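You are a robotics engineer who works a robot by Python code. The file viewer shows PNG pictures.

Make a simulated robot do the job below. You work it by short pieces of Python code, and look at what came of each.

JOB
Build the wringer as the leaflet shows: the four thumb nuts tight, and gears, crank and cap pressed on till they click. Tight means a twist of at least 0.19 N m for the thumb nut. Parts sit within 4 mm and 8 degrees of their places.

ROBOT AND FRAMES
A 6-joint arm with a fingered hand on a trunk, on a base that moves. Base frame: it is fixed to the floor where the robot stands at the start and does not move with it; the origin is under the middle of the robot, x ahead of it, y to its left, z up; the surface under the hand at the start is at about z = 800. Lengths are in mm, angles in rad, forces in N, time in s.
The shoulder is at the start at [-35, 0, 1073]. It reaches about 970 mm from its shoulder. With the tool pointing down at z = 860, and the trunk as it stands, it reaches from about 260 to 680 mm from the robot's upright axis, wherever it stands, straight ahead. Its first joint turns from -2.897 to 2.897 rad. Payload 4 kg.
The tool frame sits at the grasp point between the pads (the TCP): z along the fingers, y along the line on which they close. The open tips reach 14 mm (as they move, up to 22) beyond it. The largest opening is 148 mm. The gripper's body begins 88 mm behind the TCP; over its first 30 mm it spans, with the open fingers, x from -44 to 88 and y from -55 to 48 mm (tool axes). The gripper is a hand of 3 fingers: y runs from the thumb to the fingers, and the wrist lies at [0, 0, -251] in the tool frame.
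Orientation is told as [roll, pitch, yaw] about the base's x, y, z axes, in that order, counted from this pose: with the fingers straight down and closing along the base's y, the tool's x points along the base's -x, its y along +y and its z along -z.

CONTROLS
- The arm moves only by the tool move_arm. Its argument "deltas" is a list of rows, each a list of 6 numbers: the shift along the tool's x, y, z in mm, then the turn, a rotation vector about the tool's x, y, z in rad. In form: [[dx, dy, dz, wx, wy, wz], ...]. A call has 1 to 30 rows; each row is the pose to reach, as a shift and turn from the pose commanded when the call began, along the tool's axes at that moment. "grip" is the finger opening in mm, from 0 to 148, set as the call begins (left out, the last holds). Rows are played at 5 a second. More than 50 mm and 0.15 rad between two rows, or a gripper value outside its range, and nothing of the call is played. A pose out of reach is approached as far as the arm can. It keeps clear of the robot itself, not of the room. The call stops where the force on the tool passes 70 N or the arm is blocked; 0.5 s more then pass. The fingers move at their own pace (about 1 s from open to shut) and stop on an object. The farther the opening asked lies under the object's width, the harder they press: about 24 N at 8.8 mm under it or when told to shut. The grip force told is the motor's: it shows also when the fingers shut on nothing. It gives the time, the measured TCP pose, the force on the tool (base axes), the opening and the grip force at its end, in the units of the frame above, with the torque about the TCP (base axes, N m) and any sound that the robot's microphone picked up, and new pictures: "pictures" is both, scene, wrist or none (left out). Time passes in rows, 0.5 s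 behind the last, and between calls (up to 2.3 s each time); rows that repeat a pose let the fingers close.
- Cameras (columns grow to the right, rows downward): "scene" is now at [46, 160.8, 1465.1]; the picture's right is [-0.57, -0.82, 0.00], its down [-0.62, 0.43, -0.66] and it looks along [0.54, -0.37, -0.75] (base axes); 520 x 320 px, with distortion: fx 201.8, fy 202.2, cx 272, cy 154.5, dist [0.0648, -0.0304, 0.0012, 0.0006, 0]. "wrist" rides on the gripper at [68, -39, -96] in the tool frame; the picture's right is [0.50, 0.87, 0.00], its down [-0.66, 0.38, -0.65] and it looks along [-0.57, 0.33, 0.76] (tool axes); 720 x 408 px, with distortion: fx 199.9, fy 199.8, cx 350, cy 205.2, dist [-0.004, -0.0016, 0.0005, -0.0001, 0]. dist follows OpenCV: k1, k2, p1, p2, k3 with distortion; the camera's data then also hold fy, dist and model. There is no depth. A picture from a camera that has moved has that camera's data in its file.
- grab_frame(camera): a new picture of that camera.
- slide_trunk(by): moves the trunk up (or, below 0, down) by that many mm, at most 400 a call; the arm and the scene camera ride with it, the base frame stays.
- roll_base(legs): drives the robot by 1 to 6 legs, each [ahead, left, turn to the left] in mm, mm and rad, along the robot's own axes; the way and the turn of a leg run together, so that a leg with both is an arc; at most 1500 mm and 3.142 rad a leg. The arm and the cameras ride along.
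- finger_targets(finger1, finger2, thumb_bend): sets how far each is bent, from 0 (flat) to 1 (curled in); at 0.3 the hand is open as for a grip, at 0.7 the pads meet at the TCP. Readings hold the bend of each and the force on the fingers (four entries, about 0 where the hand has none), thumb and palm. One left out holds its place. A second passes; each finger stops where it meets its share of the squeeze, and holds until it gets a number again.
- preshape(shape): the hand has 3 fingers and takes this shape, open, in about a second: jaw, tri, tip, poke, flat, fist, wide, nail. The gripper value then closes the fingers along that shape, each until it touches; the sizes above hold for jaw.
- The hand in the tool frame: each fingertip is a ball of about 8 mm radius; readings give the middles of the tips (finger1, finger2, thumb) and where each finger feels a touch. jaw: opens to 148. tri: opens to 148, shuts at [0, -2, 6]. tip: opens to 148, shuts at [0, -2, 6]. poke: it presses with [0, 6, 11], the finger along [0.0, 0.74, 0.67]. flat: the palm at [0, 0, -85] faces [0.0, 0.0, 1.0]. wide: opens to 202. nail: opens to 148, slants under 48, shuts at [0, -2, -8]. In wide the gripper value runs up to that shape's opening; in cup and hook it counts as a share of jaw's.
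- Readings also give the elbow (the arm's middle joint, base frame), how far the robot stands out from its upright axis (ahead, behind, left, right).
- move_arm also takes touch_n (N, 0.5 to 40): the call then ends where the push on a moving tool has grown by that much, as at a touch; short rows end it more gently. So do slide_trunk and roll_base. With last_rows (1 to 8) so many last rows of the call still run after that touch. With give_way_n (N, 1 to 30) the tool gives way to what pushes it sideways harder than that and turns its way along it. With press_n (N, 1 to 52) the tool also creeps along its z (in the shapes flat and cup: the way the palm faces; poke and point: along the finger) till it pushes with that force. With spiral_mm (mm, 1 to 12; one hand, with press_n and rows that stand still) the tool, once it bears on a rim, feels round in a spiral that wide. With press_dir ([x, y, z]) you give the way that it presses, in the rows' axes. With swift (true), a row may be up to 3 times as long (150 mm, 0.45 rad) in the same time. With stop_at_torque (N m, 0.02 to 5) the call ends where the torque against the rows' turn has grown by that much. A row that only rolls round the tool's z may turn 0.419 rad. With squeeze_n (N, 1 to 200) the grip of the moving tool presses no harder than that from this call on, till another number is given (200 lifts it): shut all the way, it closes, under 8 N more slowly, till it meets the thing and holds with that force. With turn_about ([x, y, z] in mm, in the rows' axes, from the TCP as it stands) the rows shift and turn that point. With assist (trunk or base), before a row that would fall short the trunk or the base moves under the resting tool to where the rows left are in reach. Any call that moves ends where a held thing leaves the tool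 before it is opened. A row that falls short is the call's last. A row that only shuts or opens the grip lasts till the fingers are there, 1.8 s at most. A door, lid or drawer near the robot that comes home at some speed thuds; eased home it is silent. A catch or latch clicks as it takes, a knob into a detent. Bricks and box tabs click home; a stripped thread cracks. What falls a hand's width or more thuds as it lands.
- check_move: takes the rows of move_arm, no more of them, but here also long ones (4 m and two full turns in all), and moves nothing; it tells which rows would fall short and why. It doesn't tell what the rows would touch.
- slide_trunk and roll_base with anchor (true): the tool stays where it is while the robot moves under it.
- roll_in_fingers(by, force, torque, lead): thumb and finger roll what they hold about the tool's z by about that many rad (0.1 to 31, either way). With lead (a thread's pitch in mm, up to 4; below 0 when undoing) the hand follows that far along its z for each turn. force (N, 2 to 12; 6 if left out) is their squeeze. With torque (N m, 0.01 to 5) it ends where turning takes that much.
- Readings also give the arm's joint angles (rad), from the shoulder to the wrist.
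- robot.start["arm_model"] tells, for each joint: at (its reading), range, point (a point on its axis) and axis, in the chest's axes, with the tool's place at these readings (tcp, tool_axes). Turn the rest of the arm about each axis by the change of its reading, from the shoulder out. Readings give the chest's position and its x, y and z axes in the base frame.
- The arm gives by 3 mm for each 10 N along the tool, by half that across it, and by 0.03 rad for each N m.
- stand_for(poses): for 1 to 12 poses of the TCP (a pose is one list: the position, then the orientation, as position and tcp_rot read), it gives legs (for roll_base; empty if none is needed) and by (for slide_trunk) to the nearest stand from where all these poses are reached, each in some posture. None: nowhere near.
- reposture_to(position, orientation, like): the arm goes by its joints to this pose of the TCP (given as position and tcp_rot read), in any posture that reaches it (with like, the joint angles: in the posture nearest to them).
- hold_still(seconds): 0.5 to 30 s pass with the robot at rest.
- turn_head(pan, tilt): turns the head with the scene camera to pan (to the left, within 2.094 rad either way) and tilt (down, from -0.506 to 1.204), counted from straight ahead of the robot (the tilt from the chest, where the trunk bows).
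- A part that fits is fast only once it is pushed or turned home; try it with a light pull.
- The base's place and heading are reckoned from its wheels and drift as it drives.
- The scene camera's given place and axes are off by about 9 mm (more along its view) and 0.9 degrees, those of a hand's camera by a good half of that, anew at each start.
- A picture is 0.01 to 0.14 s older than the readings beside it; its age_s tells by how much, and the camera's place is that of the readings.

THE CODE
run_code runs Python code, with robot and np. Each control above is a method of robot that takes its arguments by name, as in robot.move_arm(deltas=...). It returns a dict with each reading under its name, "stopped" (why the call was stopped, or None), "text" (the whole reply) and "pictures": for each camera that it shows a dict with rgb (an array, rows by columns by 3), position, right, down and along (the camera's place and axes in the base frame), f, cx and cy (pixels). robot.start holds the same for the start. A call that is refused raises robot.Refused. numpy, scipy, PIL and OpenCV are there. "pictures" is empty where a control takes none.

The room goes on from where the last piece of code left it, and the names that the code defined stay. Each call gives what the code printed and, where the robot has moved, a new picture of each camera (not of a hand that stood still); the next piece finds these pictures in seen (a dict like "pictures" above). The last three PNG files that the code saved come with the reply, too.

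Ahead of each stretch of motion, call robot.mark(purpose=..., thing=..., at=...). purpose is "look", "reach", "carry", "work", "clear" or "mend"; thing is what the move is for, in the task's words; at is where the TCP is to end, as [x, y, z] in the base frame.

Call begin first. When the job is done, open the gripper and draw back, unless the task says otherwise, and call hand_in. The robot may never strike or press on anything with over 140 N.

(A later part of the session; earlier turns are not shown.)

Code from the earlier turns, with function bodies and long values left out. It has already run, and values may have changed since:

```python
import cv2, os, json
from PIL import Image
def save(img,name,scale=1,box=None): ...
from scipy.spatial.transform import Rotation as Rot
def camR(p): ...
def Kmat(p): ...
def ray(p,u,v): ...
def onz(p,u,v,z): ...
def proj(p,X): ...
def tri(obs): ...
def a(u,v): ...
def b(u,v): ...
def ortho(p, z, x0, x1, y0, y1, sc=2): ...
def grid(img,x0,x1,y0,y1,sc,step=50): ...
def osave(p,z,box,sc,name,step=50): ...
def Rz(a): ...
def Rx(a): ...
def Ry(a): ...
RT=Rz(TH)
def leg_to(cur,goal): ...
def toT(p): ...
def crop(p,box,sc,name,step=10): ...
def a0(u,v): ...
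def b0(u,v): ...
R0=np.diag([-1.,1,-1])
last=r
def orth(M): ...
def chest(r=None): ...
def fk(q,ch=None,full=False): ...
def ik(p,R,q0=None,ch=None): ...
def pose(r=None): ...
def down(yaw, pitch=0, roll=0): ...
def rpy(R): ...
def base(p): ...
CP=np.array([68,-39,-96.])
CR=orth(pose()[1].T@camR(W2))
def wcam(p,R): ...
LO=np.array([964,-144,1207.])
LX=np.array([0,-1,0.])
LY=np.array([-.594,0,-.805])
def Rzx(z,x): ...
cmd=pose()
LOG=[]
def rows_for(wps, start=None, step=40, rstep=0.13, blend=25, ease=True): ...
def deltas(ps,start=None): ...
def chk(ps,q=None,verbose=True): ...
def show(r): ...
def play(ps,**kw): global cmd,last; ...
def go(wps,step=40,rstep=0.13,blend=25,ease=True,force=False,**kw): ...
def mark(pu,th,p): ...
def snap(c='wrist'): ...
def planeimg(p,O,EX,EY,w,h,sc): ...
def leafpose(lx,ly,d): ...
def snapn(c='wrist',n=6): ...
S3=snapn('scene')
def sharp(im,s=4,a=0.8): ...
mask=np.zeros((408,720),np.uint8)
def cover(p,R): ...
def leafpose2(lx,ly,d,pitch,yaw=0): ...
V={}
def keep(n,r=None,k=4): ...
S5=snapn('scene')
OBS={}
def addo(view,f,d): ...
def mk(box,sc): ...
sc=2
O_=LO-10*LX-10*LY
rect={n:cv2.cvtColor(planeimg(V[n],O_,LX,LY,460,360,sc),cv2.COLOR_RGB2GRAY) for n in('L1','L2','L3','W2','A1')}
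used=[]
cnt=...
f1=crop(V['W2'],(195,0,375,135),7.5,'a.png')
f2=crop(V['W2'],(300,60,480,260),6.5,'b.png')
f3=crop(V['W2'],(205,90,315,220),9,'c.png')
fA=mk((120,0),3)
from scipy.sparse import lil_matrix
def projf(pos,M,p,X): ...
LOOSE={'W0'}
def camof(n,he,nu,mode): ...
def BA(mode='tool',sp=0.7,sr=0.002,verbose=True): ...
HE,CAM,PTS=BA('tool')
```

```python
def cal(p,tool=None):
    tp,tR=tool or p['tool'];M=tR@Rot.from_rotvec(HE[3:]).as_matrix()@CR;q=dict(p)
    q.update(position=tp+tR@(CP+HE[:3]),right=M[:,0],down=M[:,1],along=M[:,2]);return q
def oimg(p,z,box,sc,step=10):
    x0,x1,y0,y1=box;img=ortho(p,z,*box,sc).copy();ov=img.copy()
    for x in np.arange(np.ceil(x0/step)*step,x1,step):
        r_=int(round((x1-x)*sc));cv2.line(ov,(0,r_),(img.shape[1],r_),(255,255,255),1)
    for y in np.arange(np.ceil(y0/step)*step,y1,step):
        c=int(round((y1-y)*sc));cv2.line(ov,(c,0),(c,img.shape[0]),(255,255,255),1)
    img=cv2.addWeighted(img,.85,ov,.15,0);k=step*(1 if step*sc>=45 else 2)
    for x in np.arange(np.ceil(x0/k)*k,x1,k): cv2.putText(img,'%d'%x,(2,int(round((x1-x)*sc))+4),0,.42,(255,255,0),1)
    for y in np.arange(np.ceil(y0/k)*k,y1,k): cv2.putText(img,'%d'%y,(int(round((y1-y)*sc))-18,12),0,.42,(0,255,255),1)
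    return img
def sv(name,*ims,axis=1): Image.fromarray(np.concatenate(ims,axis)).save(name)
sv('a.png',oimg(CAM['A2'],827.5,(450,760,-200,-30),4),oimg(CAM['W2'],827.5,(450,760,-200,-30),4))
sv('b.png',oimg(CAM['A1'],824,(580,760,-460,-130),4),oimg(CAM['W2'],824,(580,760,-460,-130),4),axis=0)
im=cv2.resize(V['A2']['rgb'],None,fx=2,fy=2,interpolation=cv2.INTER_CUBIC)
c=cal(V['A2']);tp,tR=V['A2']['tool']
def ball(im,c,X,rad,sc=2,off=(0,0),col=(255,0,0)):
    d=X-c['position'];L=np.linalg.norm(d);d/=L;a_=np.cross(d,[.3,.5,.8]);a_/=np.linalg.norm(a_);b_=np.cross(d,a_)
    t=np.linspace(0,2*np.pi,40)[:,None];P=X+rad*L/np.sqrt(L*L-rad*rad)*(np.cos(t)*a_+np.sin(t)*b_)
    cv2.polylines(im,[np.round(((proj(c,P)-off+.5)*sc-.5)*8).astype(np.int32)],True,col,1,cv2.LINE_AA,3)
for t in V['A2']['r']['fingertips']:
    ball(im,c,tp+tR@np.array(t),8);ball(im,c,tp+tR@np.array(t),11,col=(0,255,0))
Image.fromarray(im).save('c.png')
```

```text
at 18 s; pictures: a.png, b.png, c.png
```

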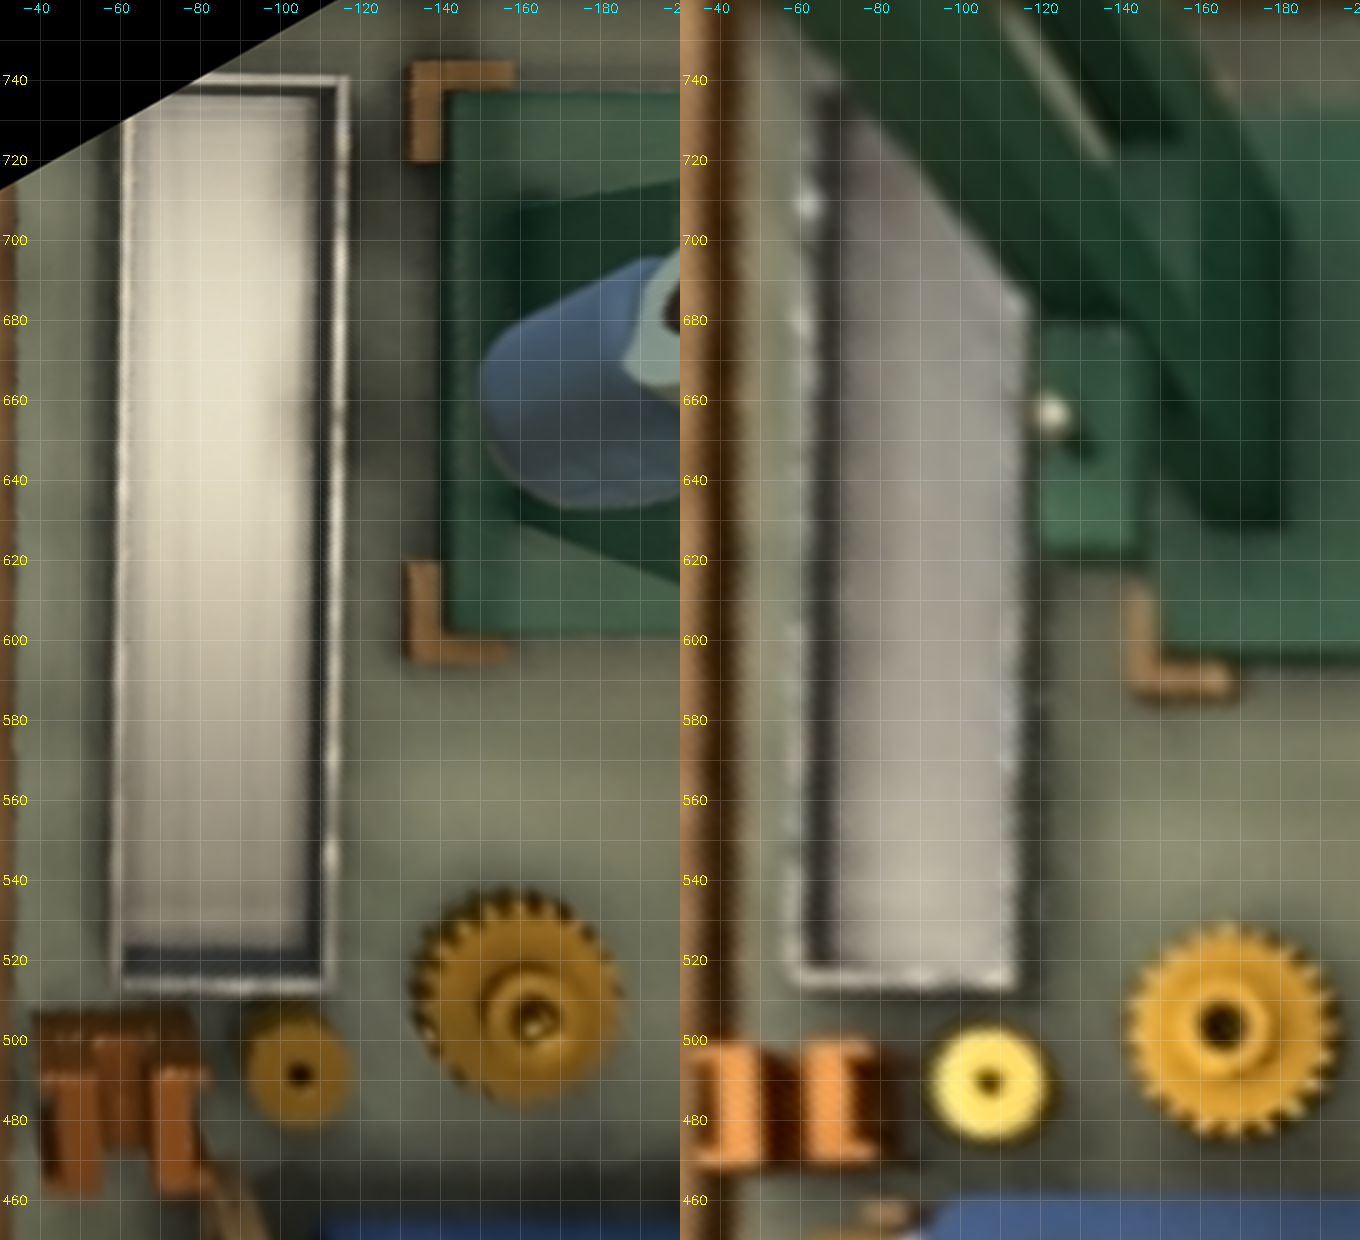

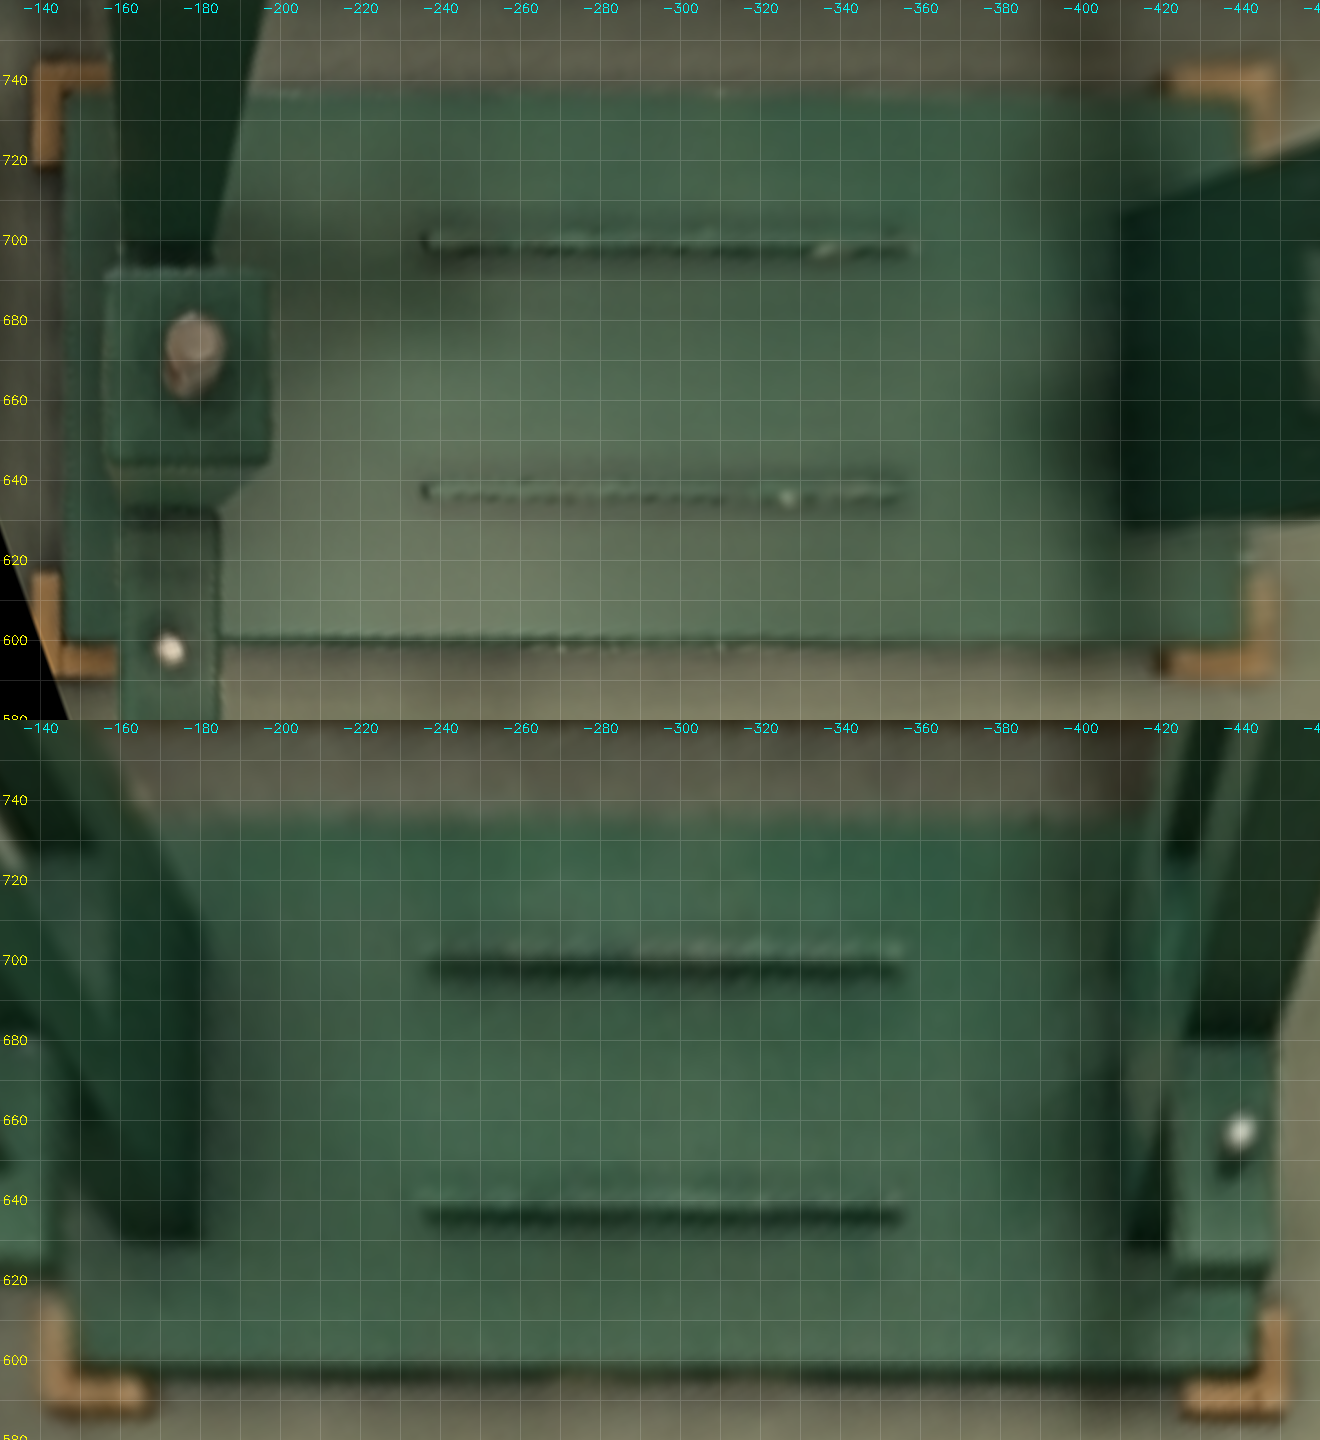

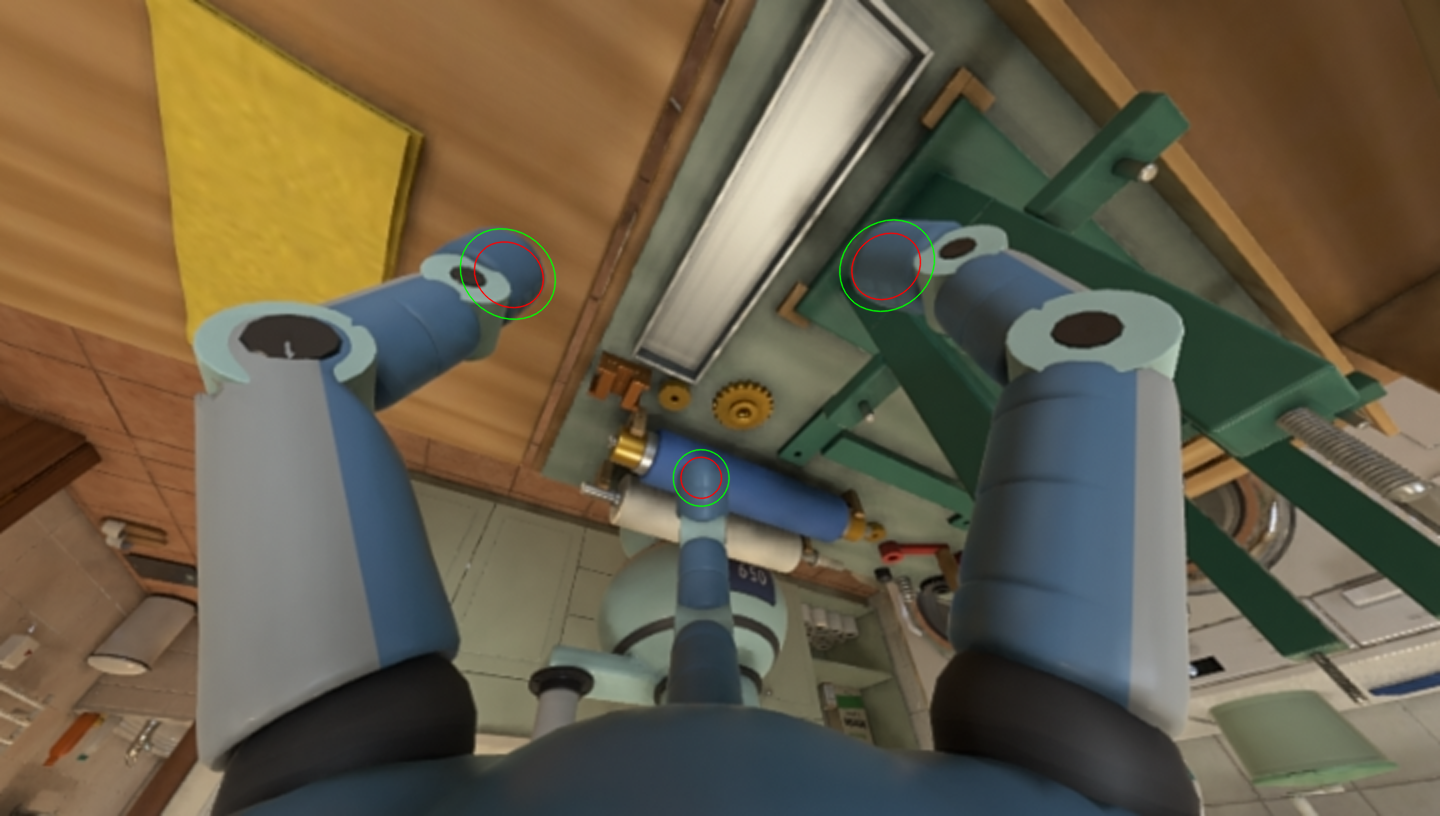

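```python
Rg=down(-180.8)
mark('reach','tray',[626.5,-100,829.5])
r=go([(np.array([626.5,-97,880.]),Rg)])
keep('A3')
c=cal(V['A3'])
sv('a.png',oimg(c,827.5,(450,760,-200,-20),4),oimg(c,812,(450,760,-200,-20),4))
fa=crop(V['A3'],(220,130,480,330),5,'b.png')
```

```text
rows 4 ik err 0.0 margins [2.29 1.37 1.14 2.76 0.82 0.83] qend [-0.51  0.69  0.    1.34 -0.1   0.97  2.14]
t=18.8 p [624.4 -96.6 879.9] rpy [  0.1  -0.2 179.5] F [-0.2  0.3  0.6] M [-0.02 -0.02  0.  ] open 94.8 gf 0.0 stop: None
    joints allow a turn about the tool's z of: [0.873, -5.061]
A3 cam in tool [ 69.6 -36.8 -95.1] tips [[48.8, 27.5, 6.1], [-47.8, 27.7, 6.6], [0.0, -55.7, 5.9]] [0.44, 0.44, 0.45]
at 19 s; pictures: scene, wrist, a.png, b.png
```

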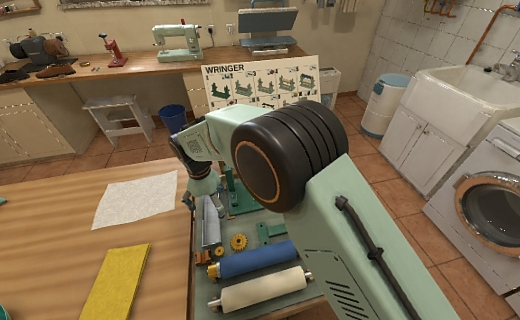

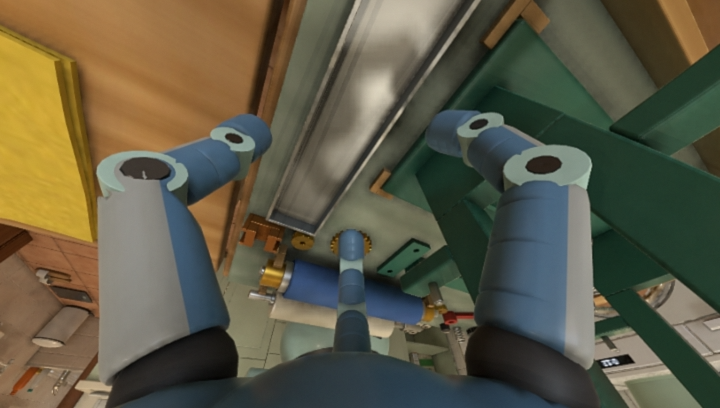

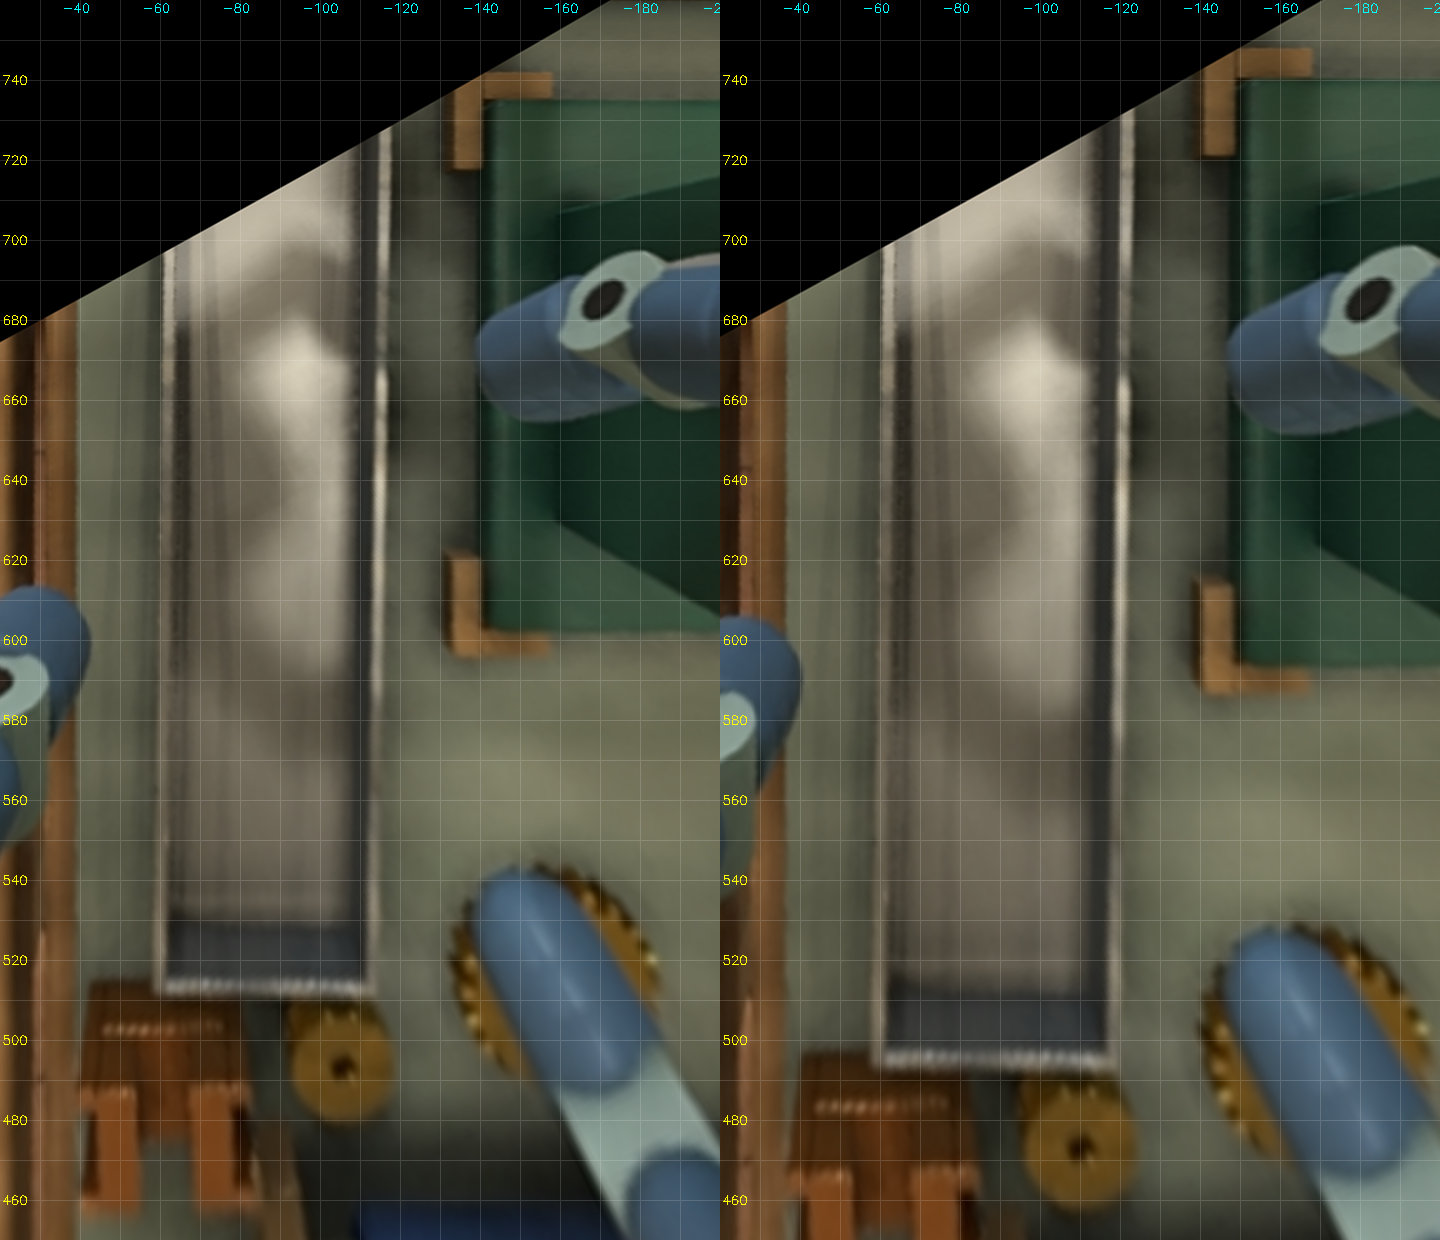

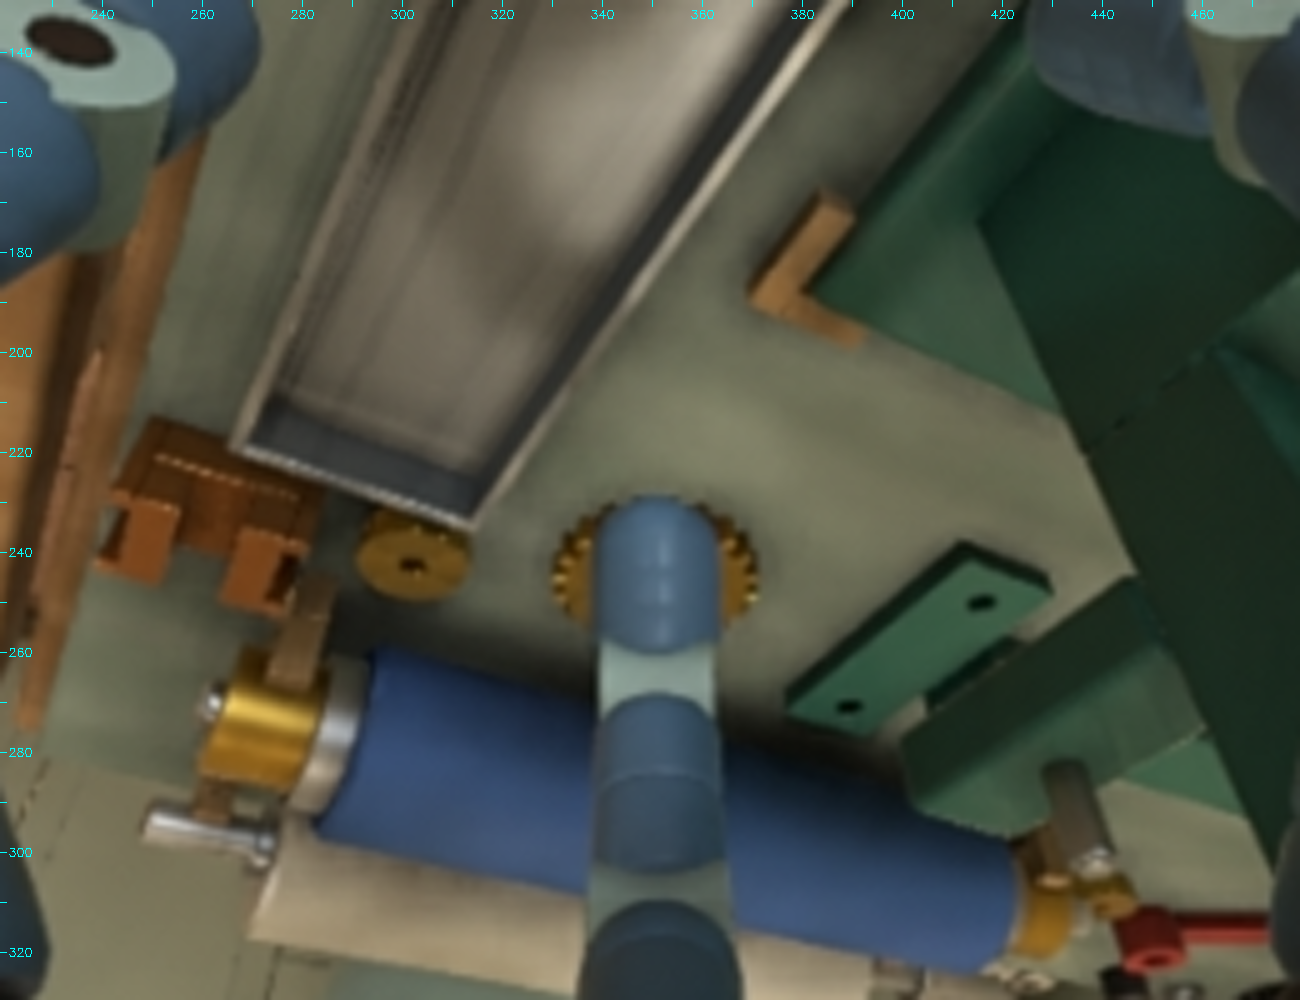

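```python
g=robot.grab_frame(camera='wrist');print([k for k in g]);print(g['text'])
for i in range(3):
    p=snap();tR=orth(camR(p))@CR.T;print((p['position']-tR@CP).round(1),Rot.from_matrix(tR@R0).as_euler('xyz',degrees=True).round(2),p['age_s'])
for n in('L1','L2','L3','A1','A2','A3'):
    p=V[n];tR=orth(camR(p))@CR.T;rr=LOG[('L1','L2','L3','A1','A2','A3').index(n)]
    f_=fk(rr['joint angles'],chest(rr))
    print(n,'cam',(p['position']-tR@CP).round(1),'read',p['tool'][0].round(1),'fk',f_[0].round(1),'cmd',p.get('cmd',[np.zeros(3)])[0].round(1),'chest',chest(rr)[0].round(1),rr['robot x, y, heading'])
```

```text
['stopped', 'text', 'taken', 'pictures']
taken
[625.8 -98.3 878.9] [ -0.15  -0.25 179.34] 0.041
[625.8 -98.3 878.9] [ -0.15  -0.25 179.34] 0.041
[625.8 -98.3 878.9] [ -0.15  -0.25 179.34] 0.041
L1 cam [ 785.5 -455.6 1107.7] read [ 785.6 -454.2 1107.6] fk [ 785.7 -452.6 1108.4] cmd [0. 0. 0.] chest [  58.5 -381.9 1078.4] [230.5, -332.2, 0.293]
L2 cam [ 769.9 -430.3 1092.7] read [ 770.2 -428.2 1092.7] fk [ 770.3 -427.5 1092.7] cmd [0. 0. 0.] chest [  58.7 -381.9 1078.4] [230.5, -332.2, 0.293]
L3 cam [ 771.6 -294.8 1092.1] read [ 773.2 -293.3 1093.7] fk [ 772.1 -293.1 1093.5] cmd [0. 0. 0.] chest [  58.7 -381.9 1078.4] [230.5, -332.2, 0.293]
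A1 cam [ 636.9 -232.4 1084.6] read [ 638.6 -229.6 1084.5] fk [ 637.9 -230.2 1085.3] cmd [ 640. -230. 1085.] chest [  58.6 -381.9 1078.4] [230.5, -332.2, 0.293]
A2 cam [622.5 -54.7 985.5] read [623.9 -54.1 985.8] fk [623.1 -54.1 985.3] cmd [625. -55. 985.] chest [  58.7 -381.9 1078.4] [230.5, -332.2, 0.293]
A3 cam [625.8 -98.3 878.9] read [624.4 -96.6 879.9] fk [625.  -96.1 881.3] cmd [626.5 -97.  880. ] chest [  58.5 -382.  1078.4] [230.5, -332.2, 0.293]
at 19 s; pictures: none, as the robot has not moved
```

```python
def sync(w=0.5,r=None):
    global cmd
    p,R=pose(r);cmd=(cmd[0]+w*(p-cmd[0]),Rot.from_rotvec(w*Rot.from_matrix(R@cmd[1].T).as_rotvec()).as_matrix()@cmd[1])
cmd=(cmd[0]+np.array([-1.5,.5,0]),cmd[1])
def grip(g,sq=None,n=1,**kw):
    if sq: kw['squeeze_n']=sq
    r=play([cmd]*n,grip=g,**kw);print('   tips',r['fingertips'],'ff',r['finger forces'],r['bend']);return r
r=go([(np.array([626.5,-99.5,829.5]),Rg)],step=25)
r=grip(0,15,2)
keep('A4')
```

```text
rows 4 ik err 0.0 margins [2.36 1.3  1.21 2.76 1.06 0.86] qend [-0.5   0.76  0.    1.36 -0.1   0.88  2.14]
t=20.1 p [626.5 -99.1 830.1] rpy [  0.1  -0.2 179.5] F [-0.5  0.7 -0.5] M [-0.04  0.02 -0.02] open 94.8 gf 0.0 stop: None
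    joints allow a turn about the tool's z of: [0.873, -5.061]
t=21.6 p [626.7 -99.4 829.9] rpy [  0.1  -0.2 179.4] F [-0.4 -1.6  0. ] M [ 0.01  0.01 -0.03] open 75.0 gf 0.1 stop: None
    mean force: [0.1, -0.01, -0.09]
    touch: [[36.6, 15.1, 6.4], -, [-0.6, -40.6, 5.9]]
    joints allow a turn about the tool's z of: [0.873, -5.061]
   tips [[36.1, 21.5, 6.3], [-39.4, 23.6, 6.3], [0.3, -47.6, 6.1]] ff [1.6, 0.0, 0.0, 0.0, 0.8, 0.1] [0.52, 0.5, 0.48]
A4 cam in tool [ 67.7 -38.6 -95.3] tips [[36.1, 21.5, 6.3], [-39.4, 23.6, 6.3], [0.3, -47.6, 6.1]] [0.52, 0.5, 0.48]
at 22 s; pictures: scene, wrist
```

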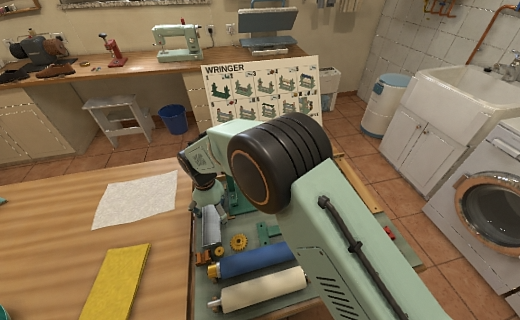

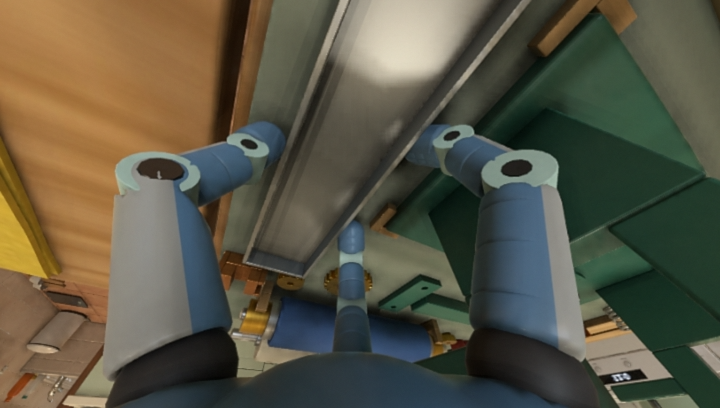

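```python
def still(t=0.5):
    global last
    r=robot.hold_still(seconds=t);last=r;LOG.append(r);show(r);print('   tips',r['fingertips'],'ff',r['finger forces'],r['bend']);return r
r=still()
keep('A4');c=cal(V['A4'])
sv('a.png',oimg(c,827.5,(490,720,-160,-20),5))
```

```text
t=22.1 p [626.7 -99.3 829.9] rpy [  0.1  -0.2 179.4] F [ 0.6 -0.2 -0.5] M [-0.03 -0.   -0.05] open 73.2 gf 3.2 stop: None
    mean force: [0.92, -0.78, 0.22]
    touch: [[31.9, 13.8, 7.6], -, [-0.4, -42.0, 6.2]]
   tips [[31.9, 20.8, 7.1], [-39.4, 23.6, 6.3], [0.2, -49.6, 6.1]] ff [2.1, 0.1, 0.0, 0.0, 1.3, 0.0] [0.54, 0.5, 0.48]
A4 cam in tool [ 67.7 -38.6 -95.3] tips [[31.9, 20.8, 7.1], [-39.4, 23.6, 6.3], [0.2, -49.6, 6.1]] [0.54, 0.5, 0.48]
at 22 s; pictures: scene, wrist, a.png
```

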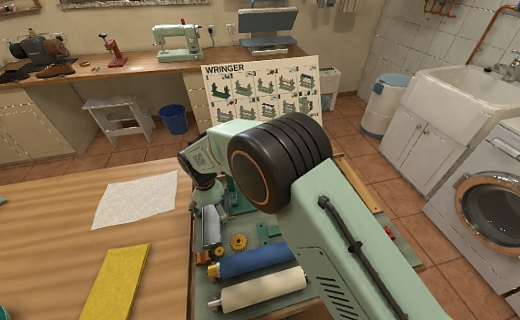

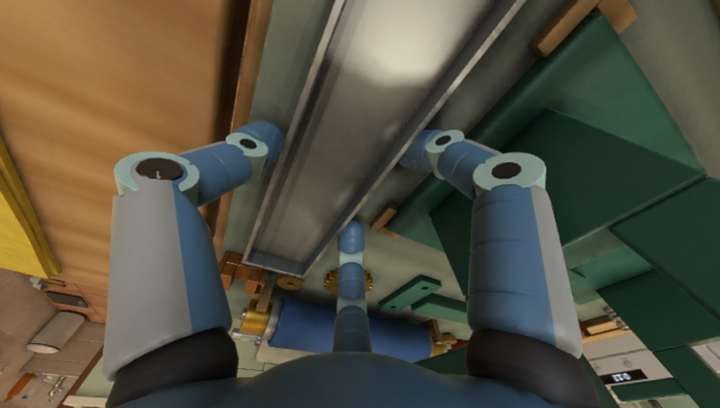

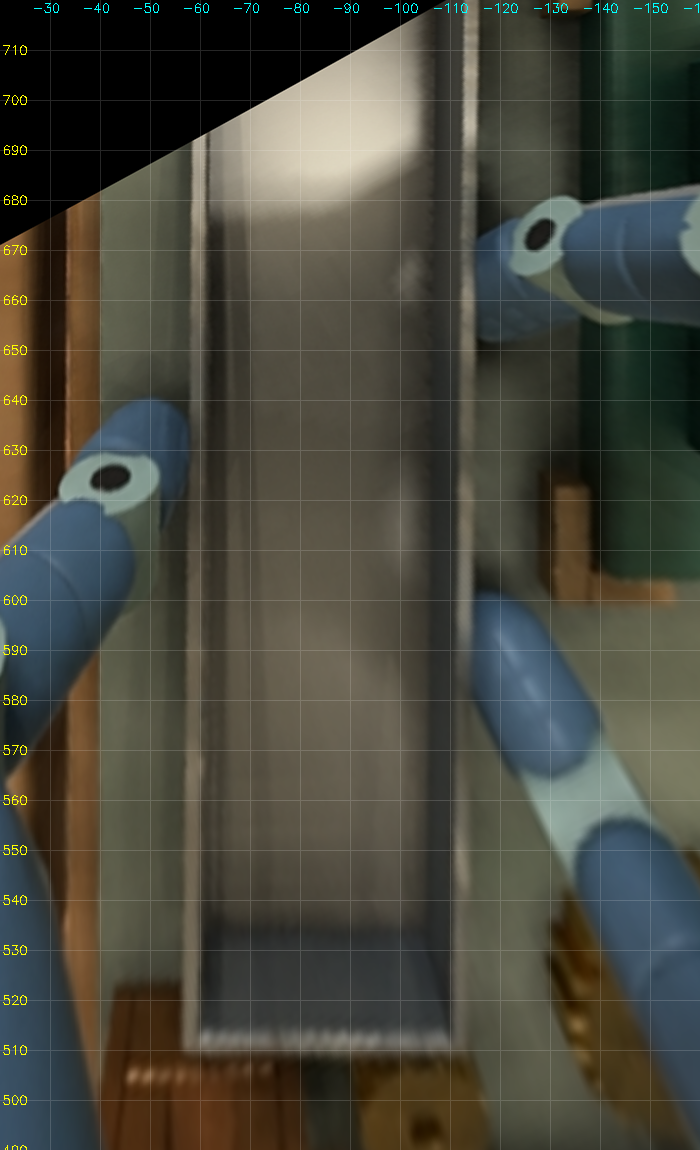

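```python
r=still(1.0)
```

```text
t=23.1 p [626.6 -99.1 828.2] rpy [  0.1  -0.2 179.5] F [ 0.4  0.2 -0.1] M [0.03 0.01 0.01] open 62.7 gf 14.8 stop: None
    mean force: [0.16, -0.3, -0.05]
    touch: [[18.3, 13.9, 3.3], [-21.9, 13.9, 2.3], [-0.8, -41.8, 6.3]]
   tips [[17.5, 19.0, 3.3], [-21.6, 19.0, 3.0], [0.2, -46.3, 6.4]] ff [9.9, 7.1, 0.0, 0.1, 17.0, 0.0] [0.62, 0.6, 0.49]
at 23 s; pictures: scene, wrist
```

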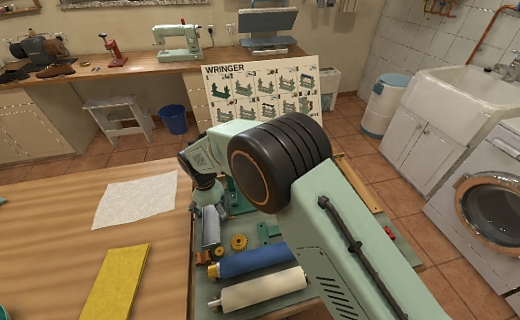

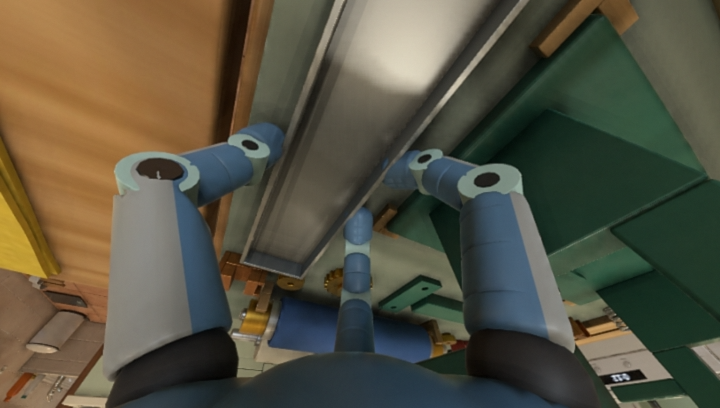

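```python
mark('carry','tray',[682.6,-296,840])
r=go([(np.array([626.5,-92,1000.]),Rg)])
print(r['fingertips'],r['finger forces'])
keep('A5');c=cal(V['A5'])
tp,tR=pose()
def timg(c,z,x0,x1,y0,y1,sc,step=10,tool=None):
    # picture redrawn in the tool's plane z: up=+x, right=+y
    tp,tR=tool or c['tool'];img=planeimg(c,tp+tR@np.array([x1,y0,z]),tR[:,1],-tR[:,0],y1-y0,x1-x0,sc).copy();ov=img.copy()
    for x in np.arange(np.ceil(x0/step)*step,x1,step): cv2.line(ov,(0,int(round((x1-x)*sc))),(img.shape[1],int(round((x1-x)*sc))),(255,255,255),1)
    for y in np.arange(np.ceil(y0/step)*step,y1,step): cv2.line(ov,(int(round((y-y0)*sc)),0),(int(round((y-y0)*sc)),img.shape[0]),(255,255,255),1)
    img=cv2.addWeighted(img,.82,ov,.18,0);k=step*(1 if step*sc>=45 else 2)
    for x in np.arange(np.ceil(x0/k)*k,x1,k): cv2.putText(img,'%d'%x,(2,int(round((x1-x)*sc))+4),0,.42,(255,255,0),1)
    for y in np.arange(np.ceil(y0/k)*k,y1,k): cv2.putText(img,'%d'%y,(int(round((y-y0)*sc))-12,12),0,.42,(0,255,255),1)
    return img
sv('a.png',timg(c,1,-130,100,-70,50,5))
```

```text
rows 6 ik err 0.0 margins [2.33 1.33 1.17 2.76 0.78 0.87] qend [-0.53  0.56  0.    1.2  -0.09  1.23  2.13]
t=24.6 p [626.9 -91.5 999.7] rpy [  0.1  -0.2 179.5] F [ 0.4 -0.3 -1.5] M [-0.01  0.01  0.05] open 62.7 gf 14.8 stop: None
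    touch: [[17.5, 12.6, 2.3], [-22.2, 12.7, 2.9], [0.3, -43.0, 6.4]]
    joints allow a turn about the tool's z of: [0.873, -5.061]
[[16.7, 18.8, 3.4], [-22.3, 18.0, 2.8], [0.3, -48.5, 6.0]] [10.8, 7.5, 0.0, 0.1, 18.5, 0.1]
A5 cam in tool [ 65.9 -38.6 -96.2] tips [[16.7, 18.8, 3.4], [-22.3, 18.0, 2.8], [0.3, -48.5, 6.0]] [0.62, 0.6, 0.49]
at 25 s; pictures: scene, wrist, a.png
```

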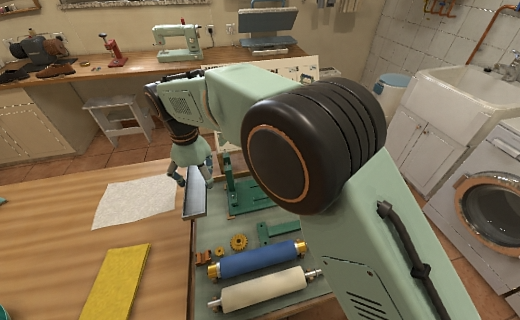

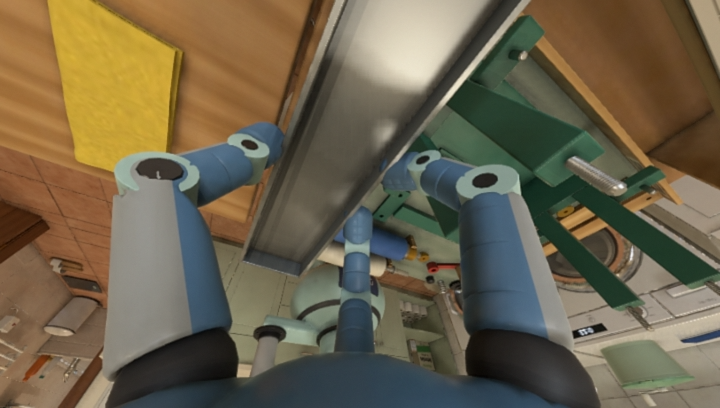

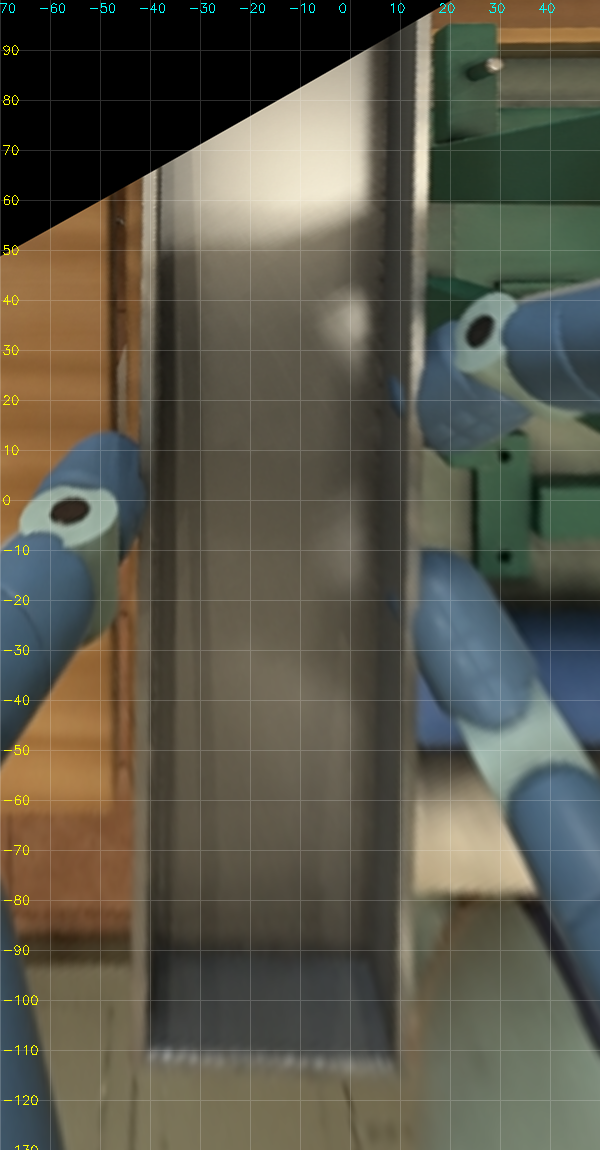

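```python
r=go([(np.array([626.5,-92,1072.]),Rg),(np.array([682.8,-295.5,1072.]),down(-89.3)),(np.array([682.8,-295.5,1040.]),down(-89.3))],blend=15)
sync(.3);print(r['fingertips'],r['finger forces'])
keep('A6');c=cal(V['A6'])
fa=crop(V['A6'],(200,170,400,350),6,'a.png')
S6=snapn('scene');crop(S6,(200,90,330,230),8,'b.png')
```

```text
rows 16 ik err 0.0 margins [2.32 1.51 1.04 2.77 0.6  0.87] qend [-0.16  0.49  0.    1.19 -0.03  1.3   0.15]
t=28.3 p [ 682.5 -294.8 1039.1] rpy [ -0.2  -0.1 -89.1] F [-0.4 -0.5 -1.5] M [ 0.   -0.03  0.01] open 64.1 gf 15.7 stop: None
    touch: [[17.4, 10.5, 3.1], [-22.7, 11.1, 3.3], [-0.7, -45.1, 6.2]]
    joints allow a turn about the tool's z of: [2.793, -3.142]
[[17.9, 16.2, 2.9], [-22.3, 17.4, 3.4], [1.3, -49.3, 6.2]] [12.3, 7.9, 0.0, 0.0, 20.4, 0.0]
A6 cam in tool [ 67.  -38.6 -96.1] tips [[17.9, 16.2, 2.9], [-22.3, 17.4, 3.4], [1.3, -49.3, 6.2]] [0.63, 0.61, 0.48]
at 28 s; pictures: scene, wrist, a.png, b.png
```

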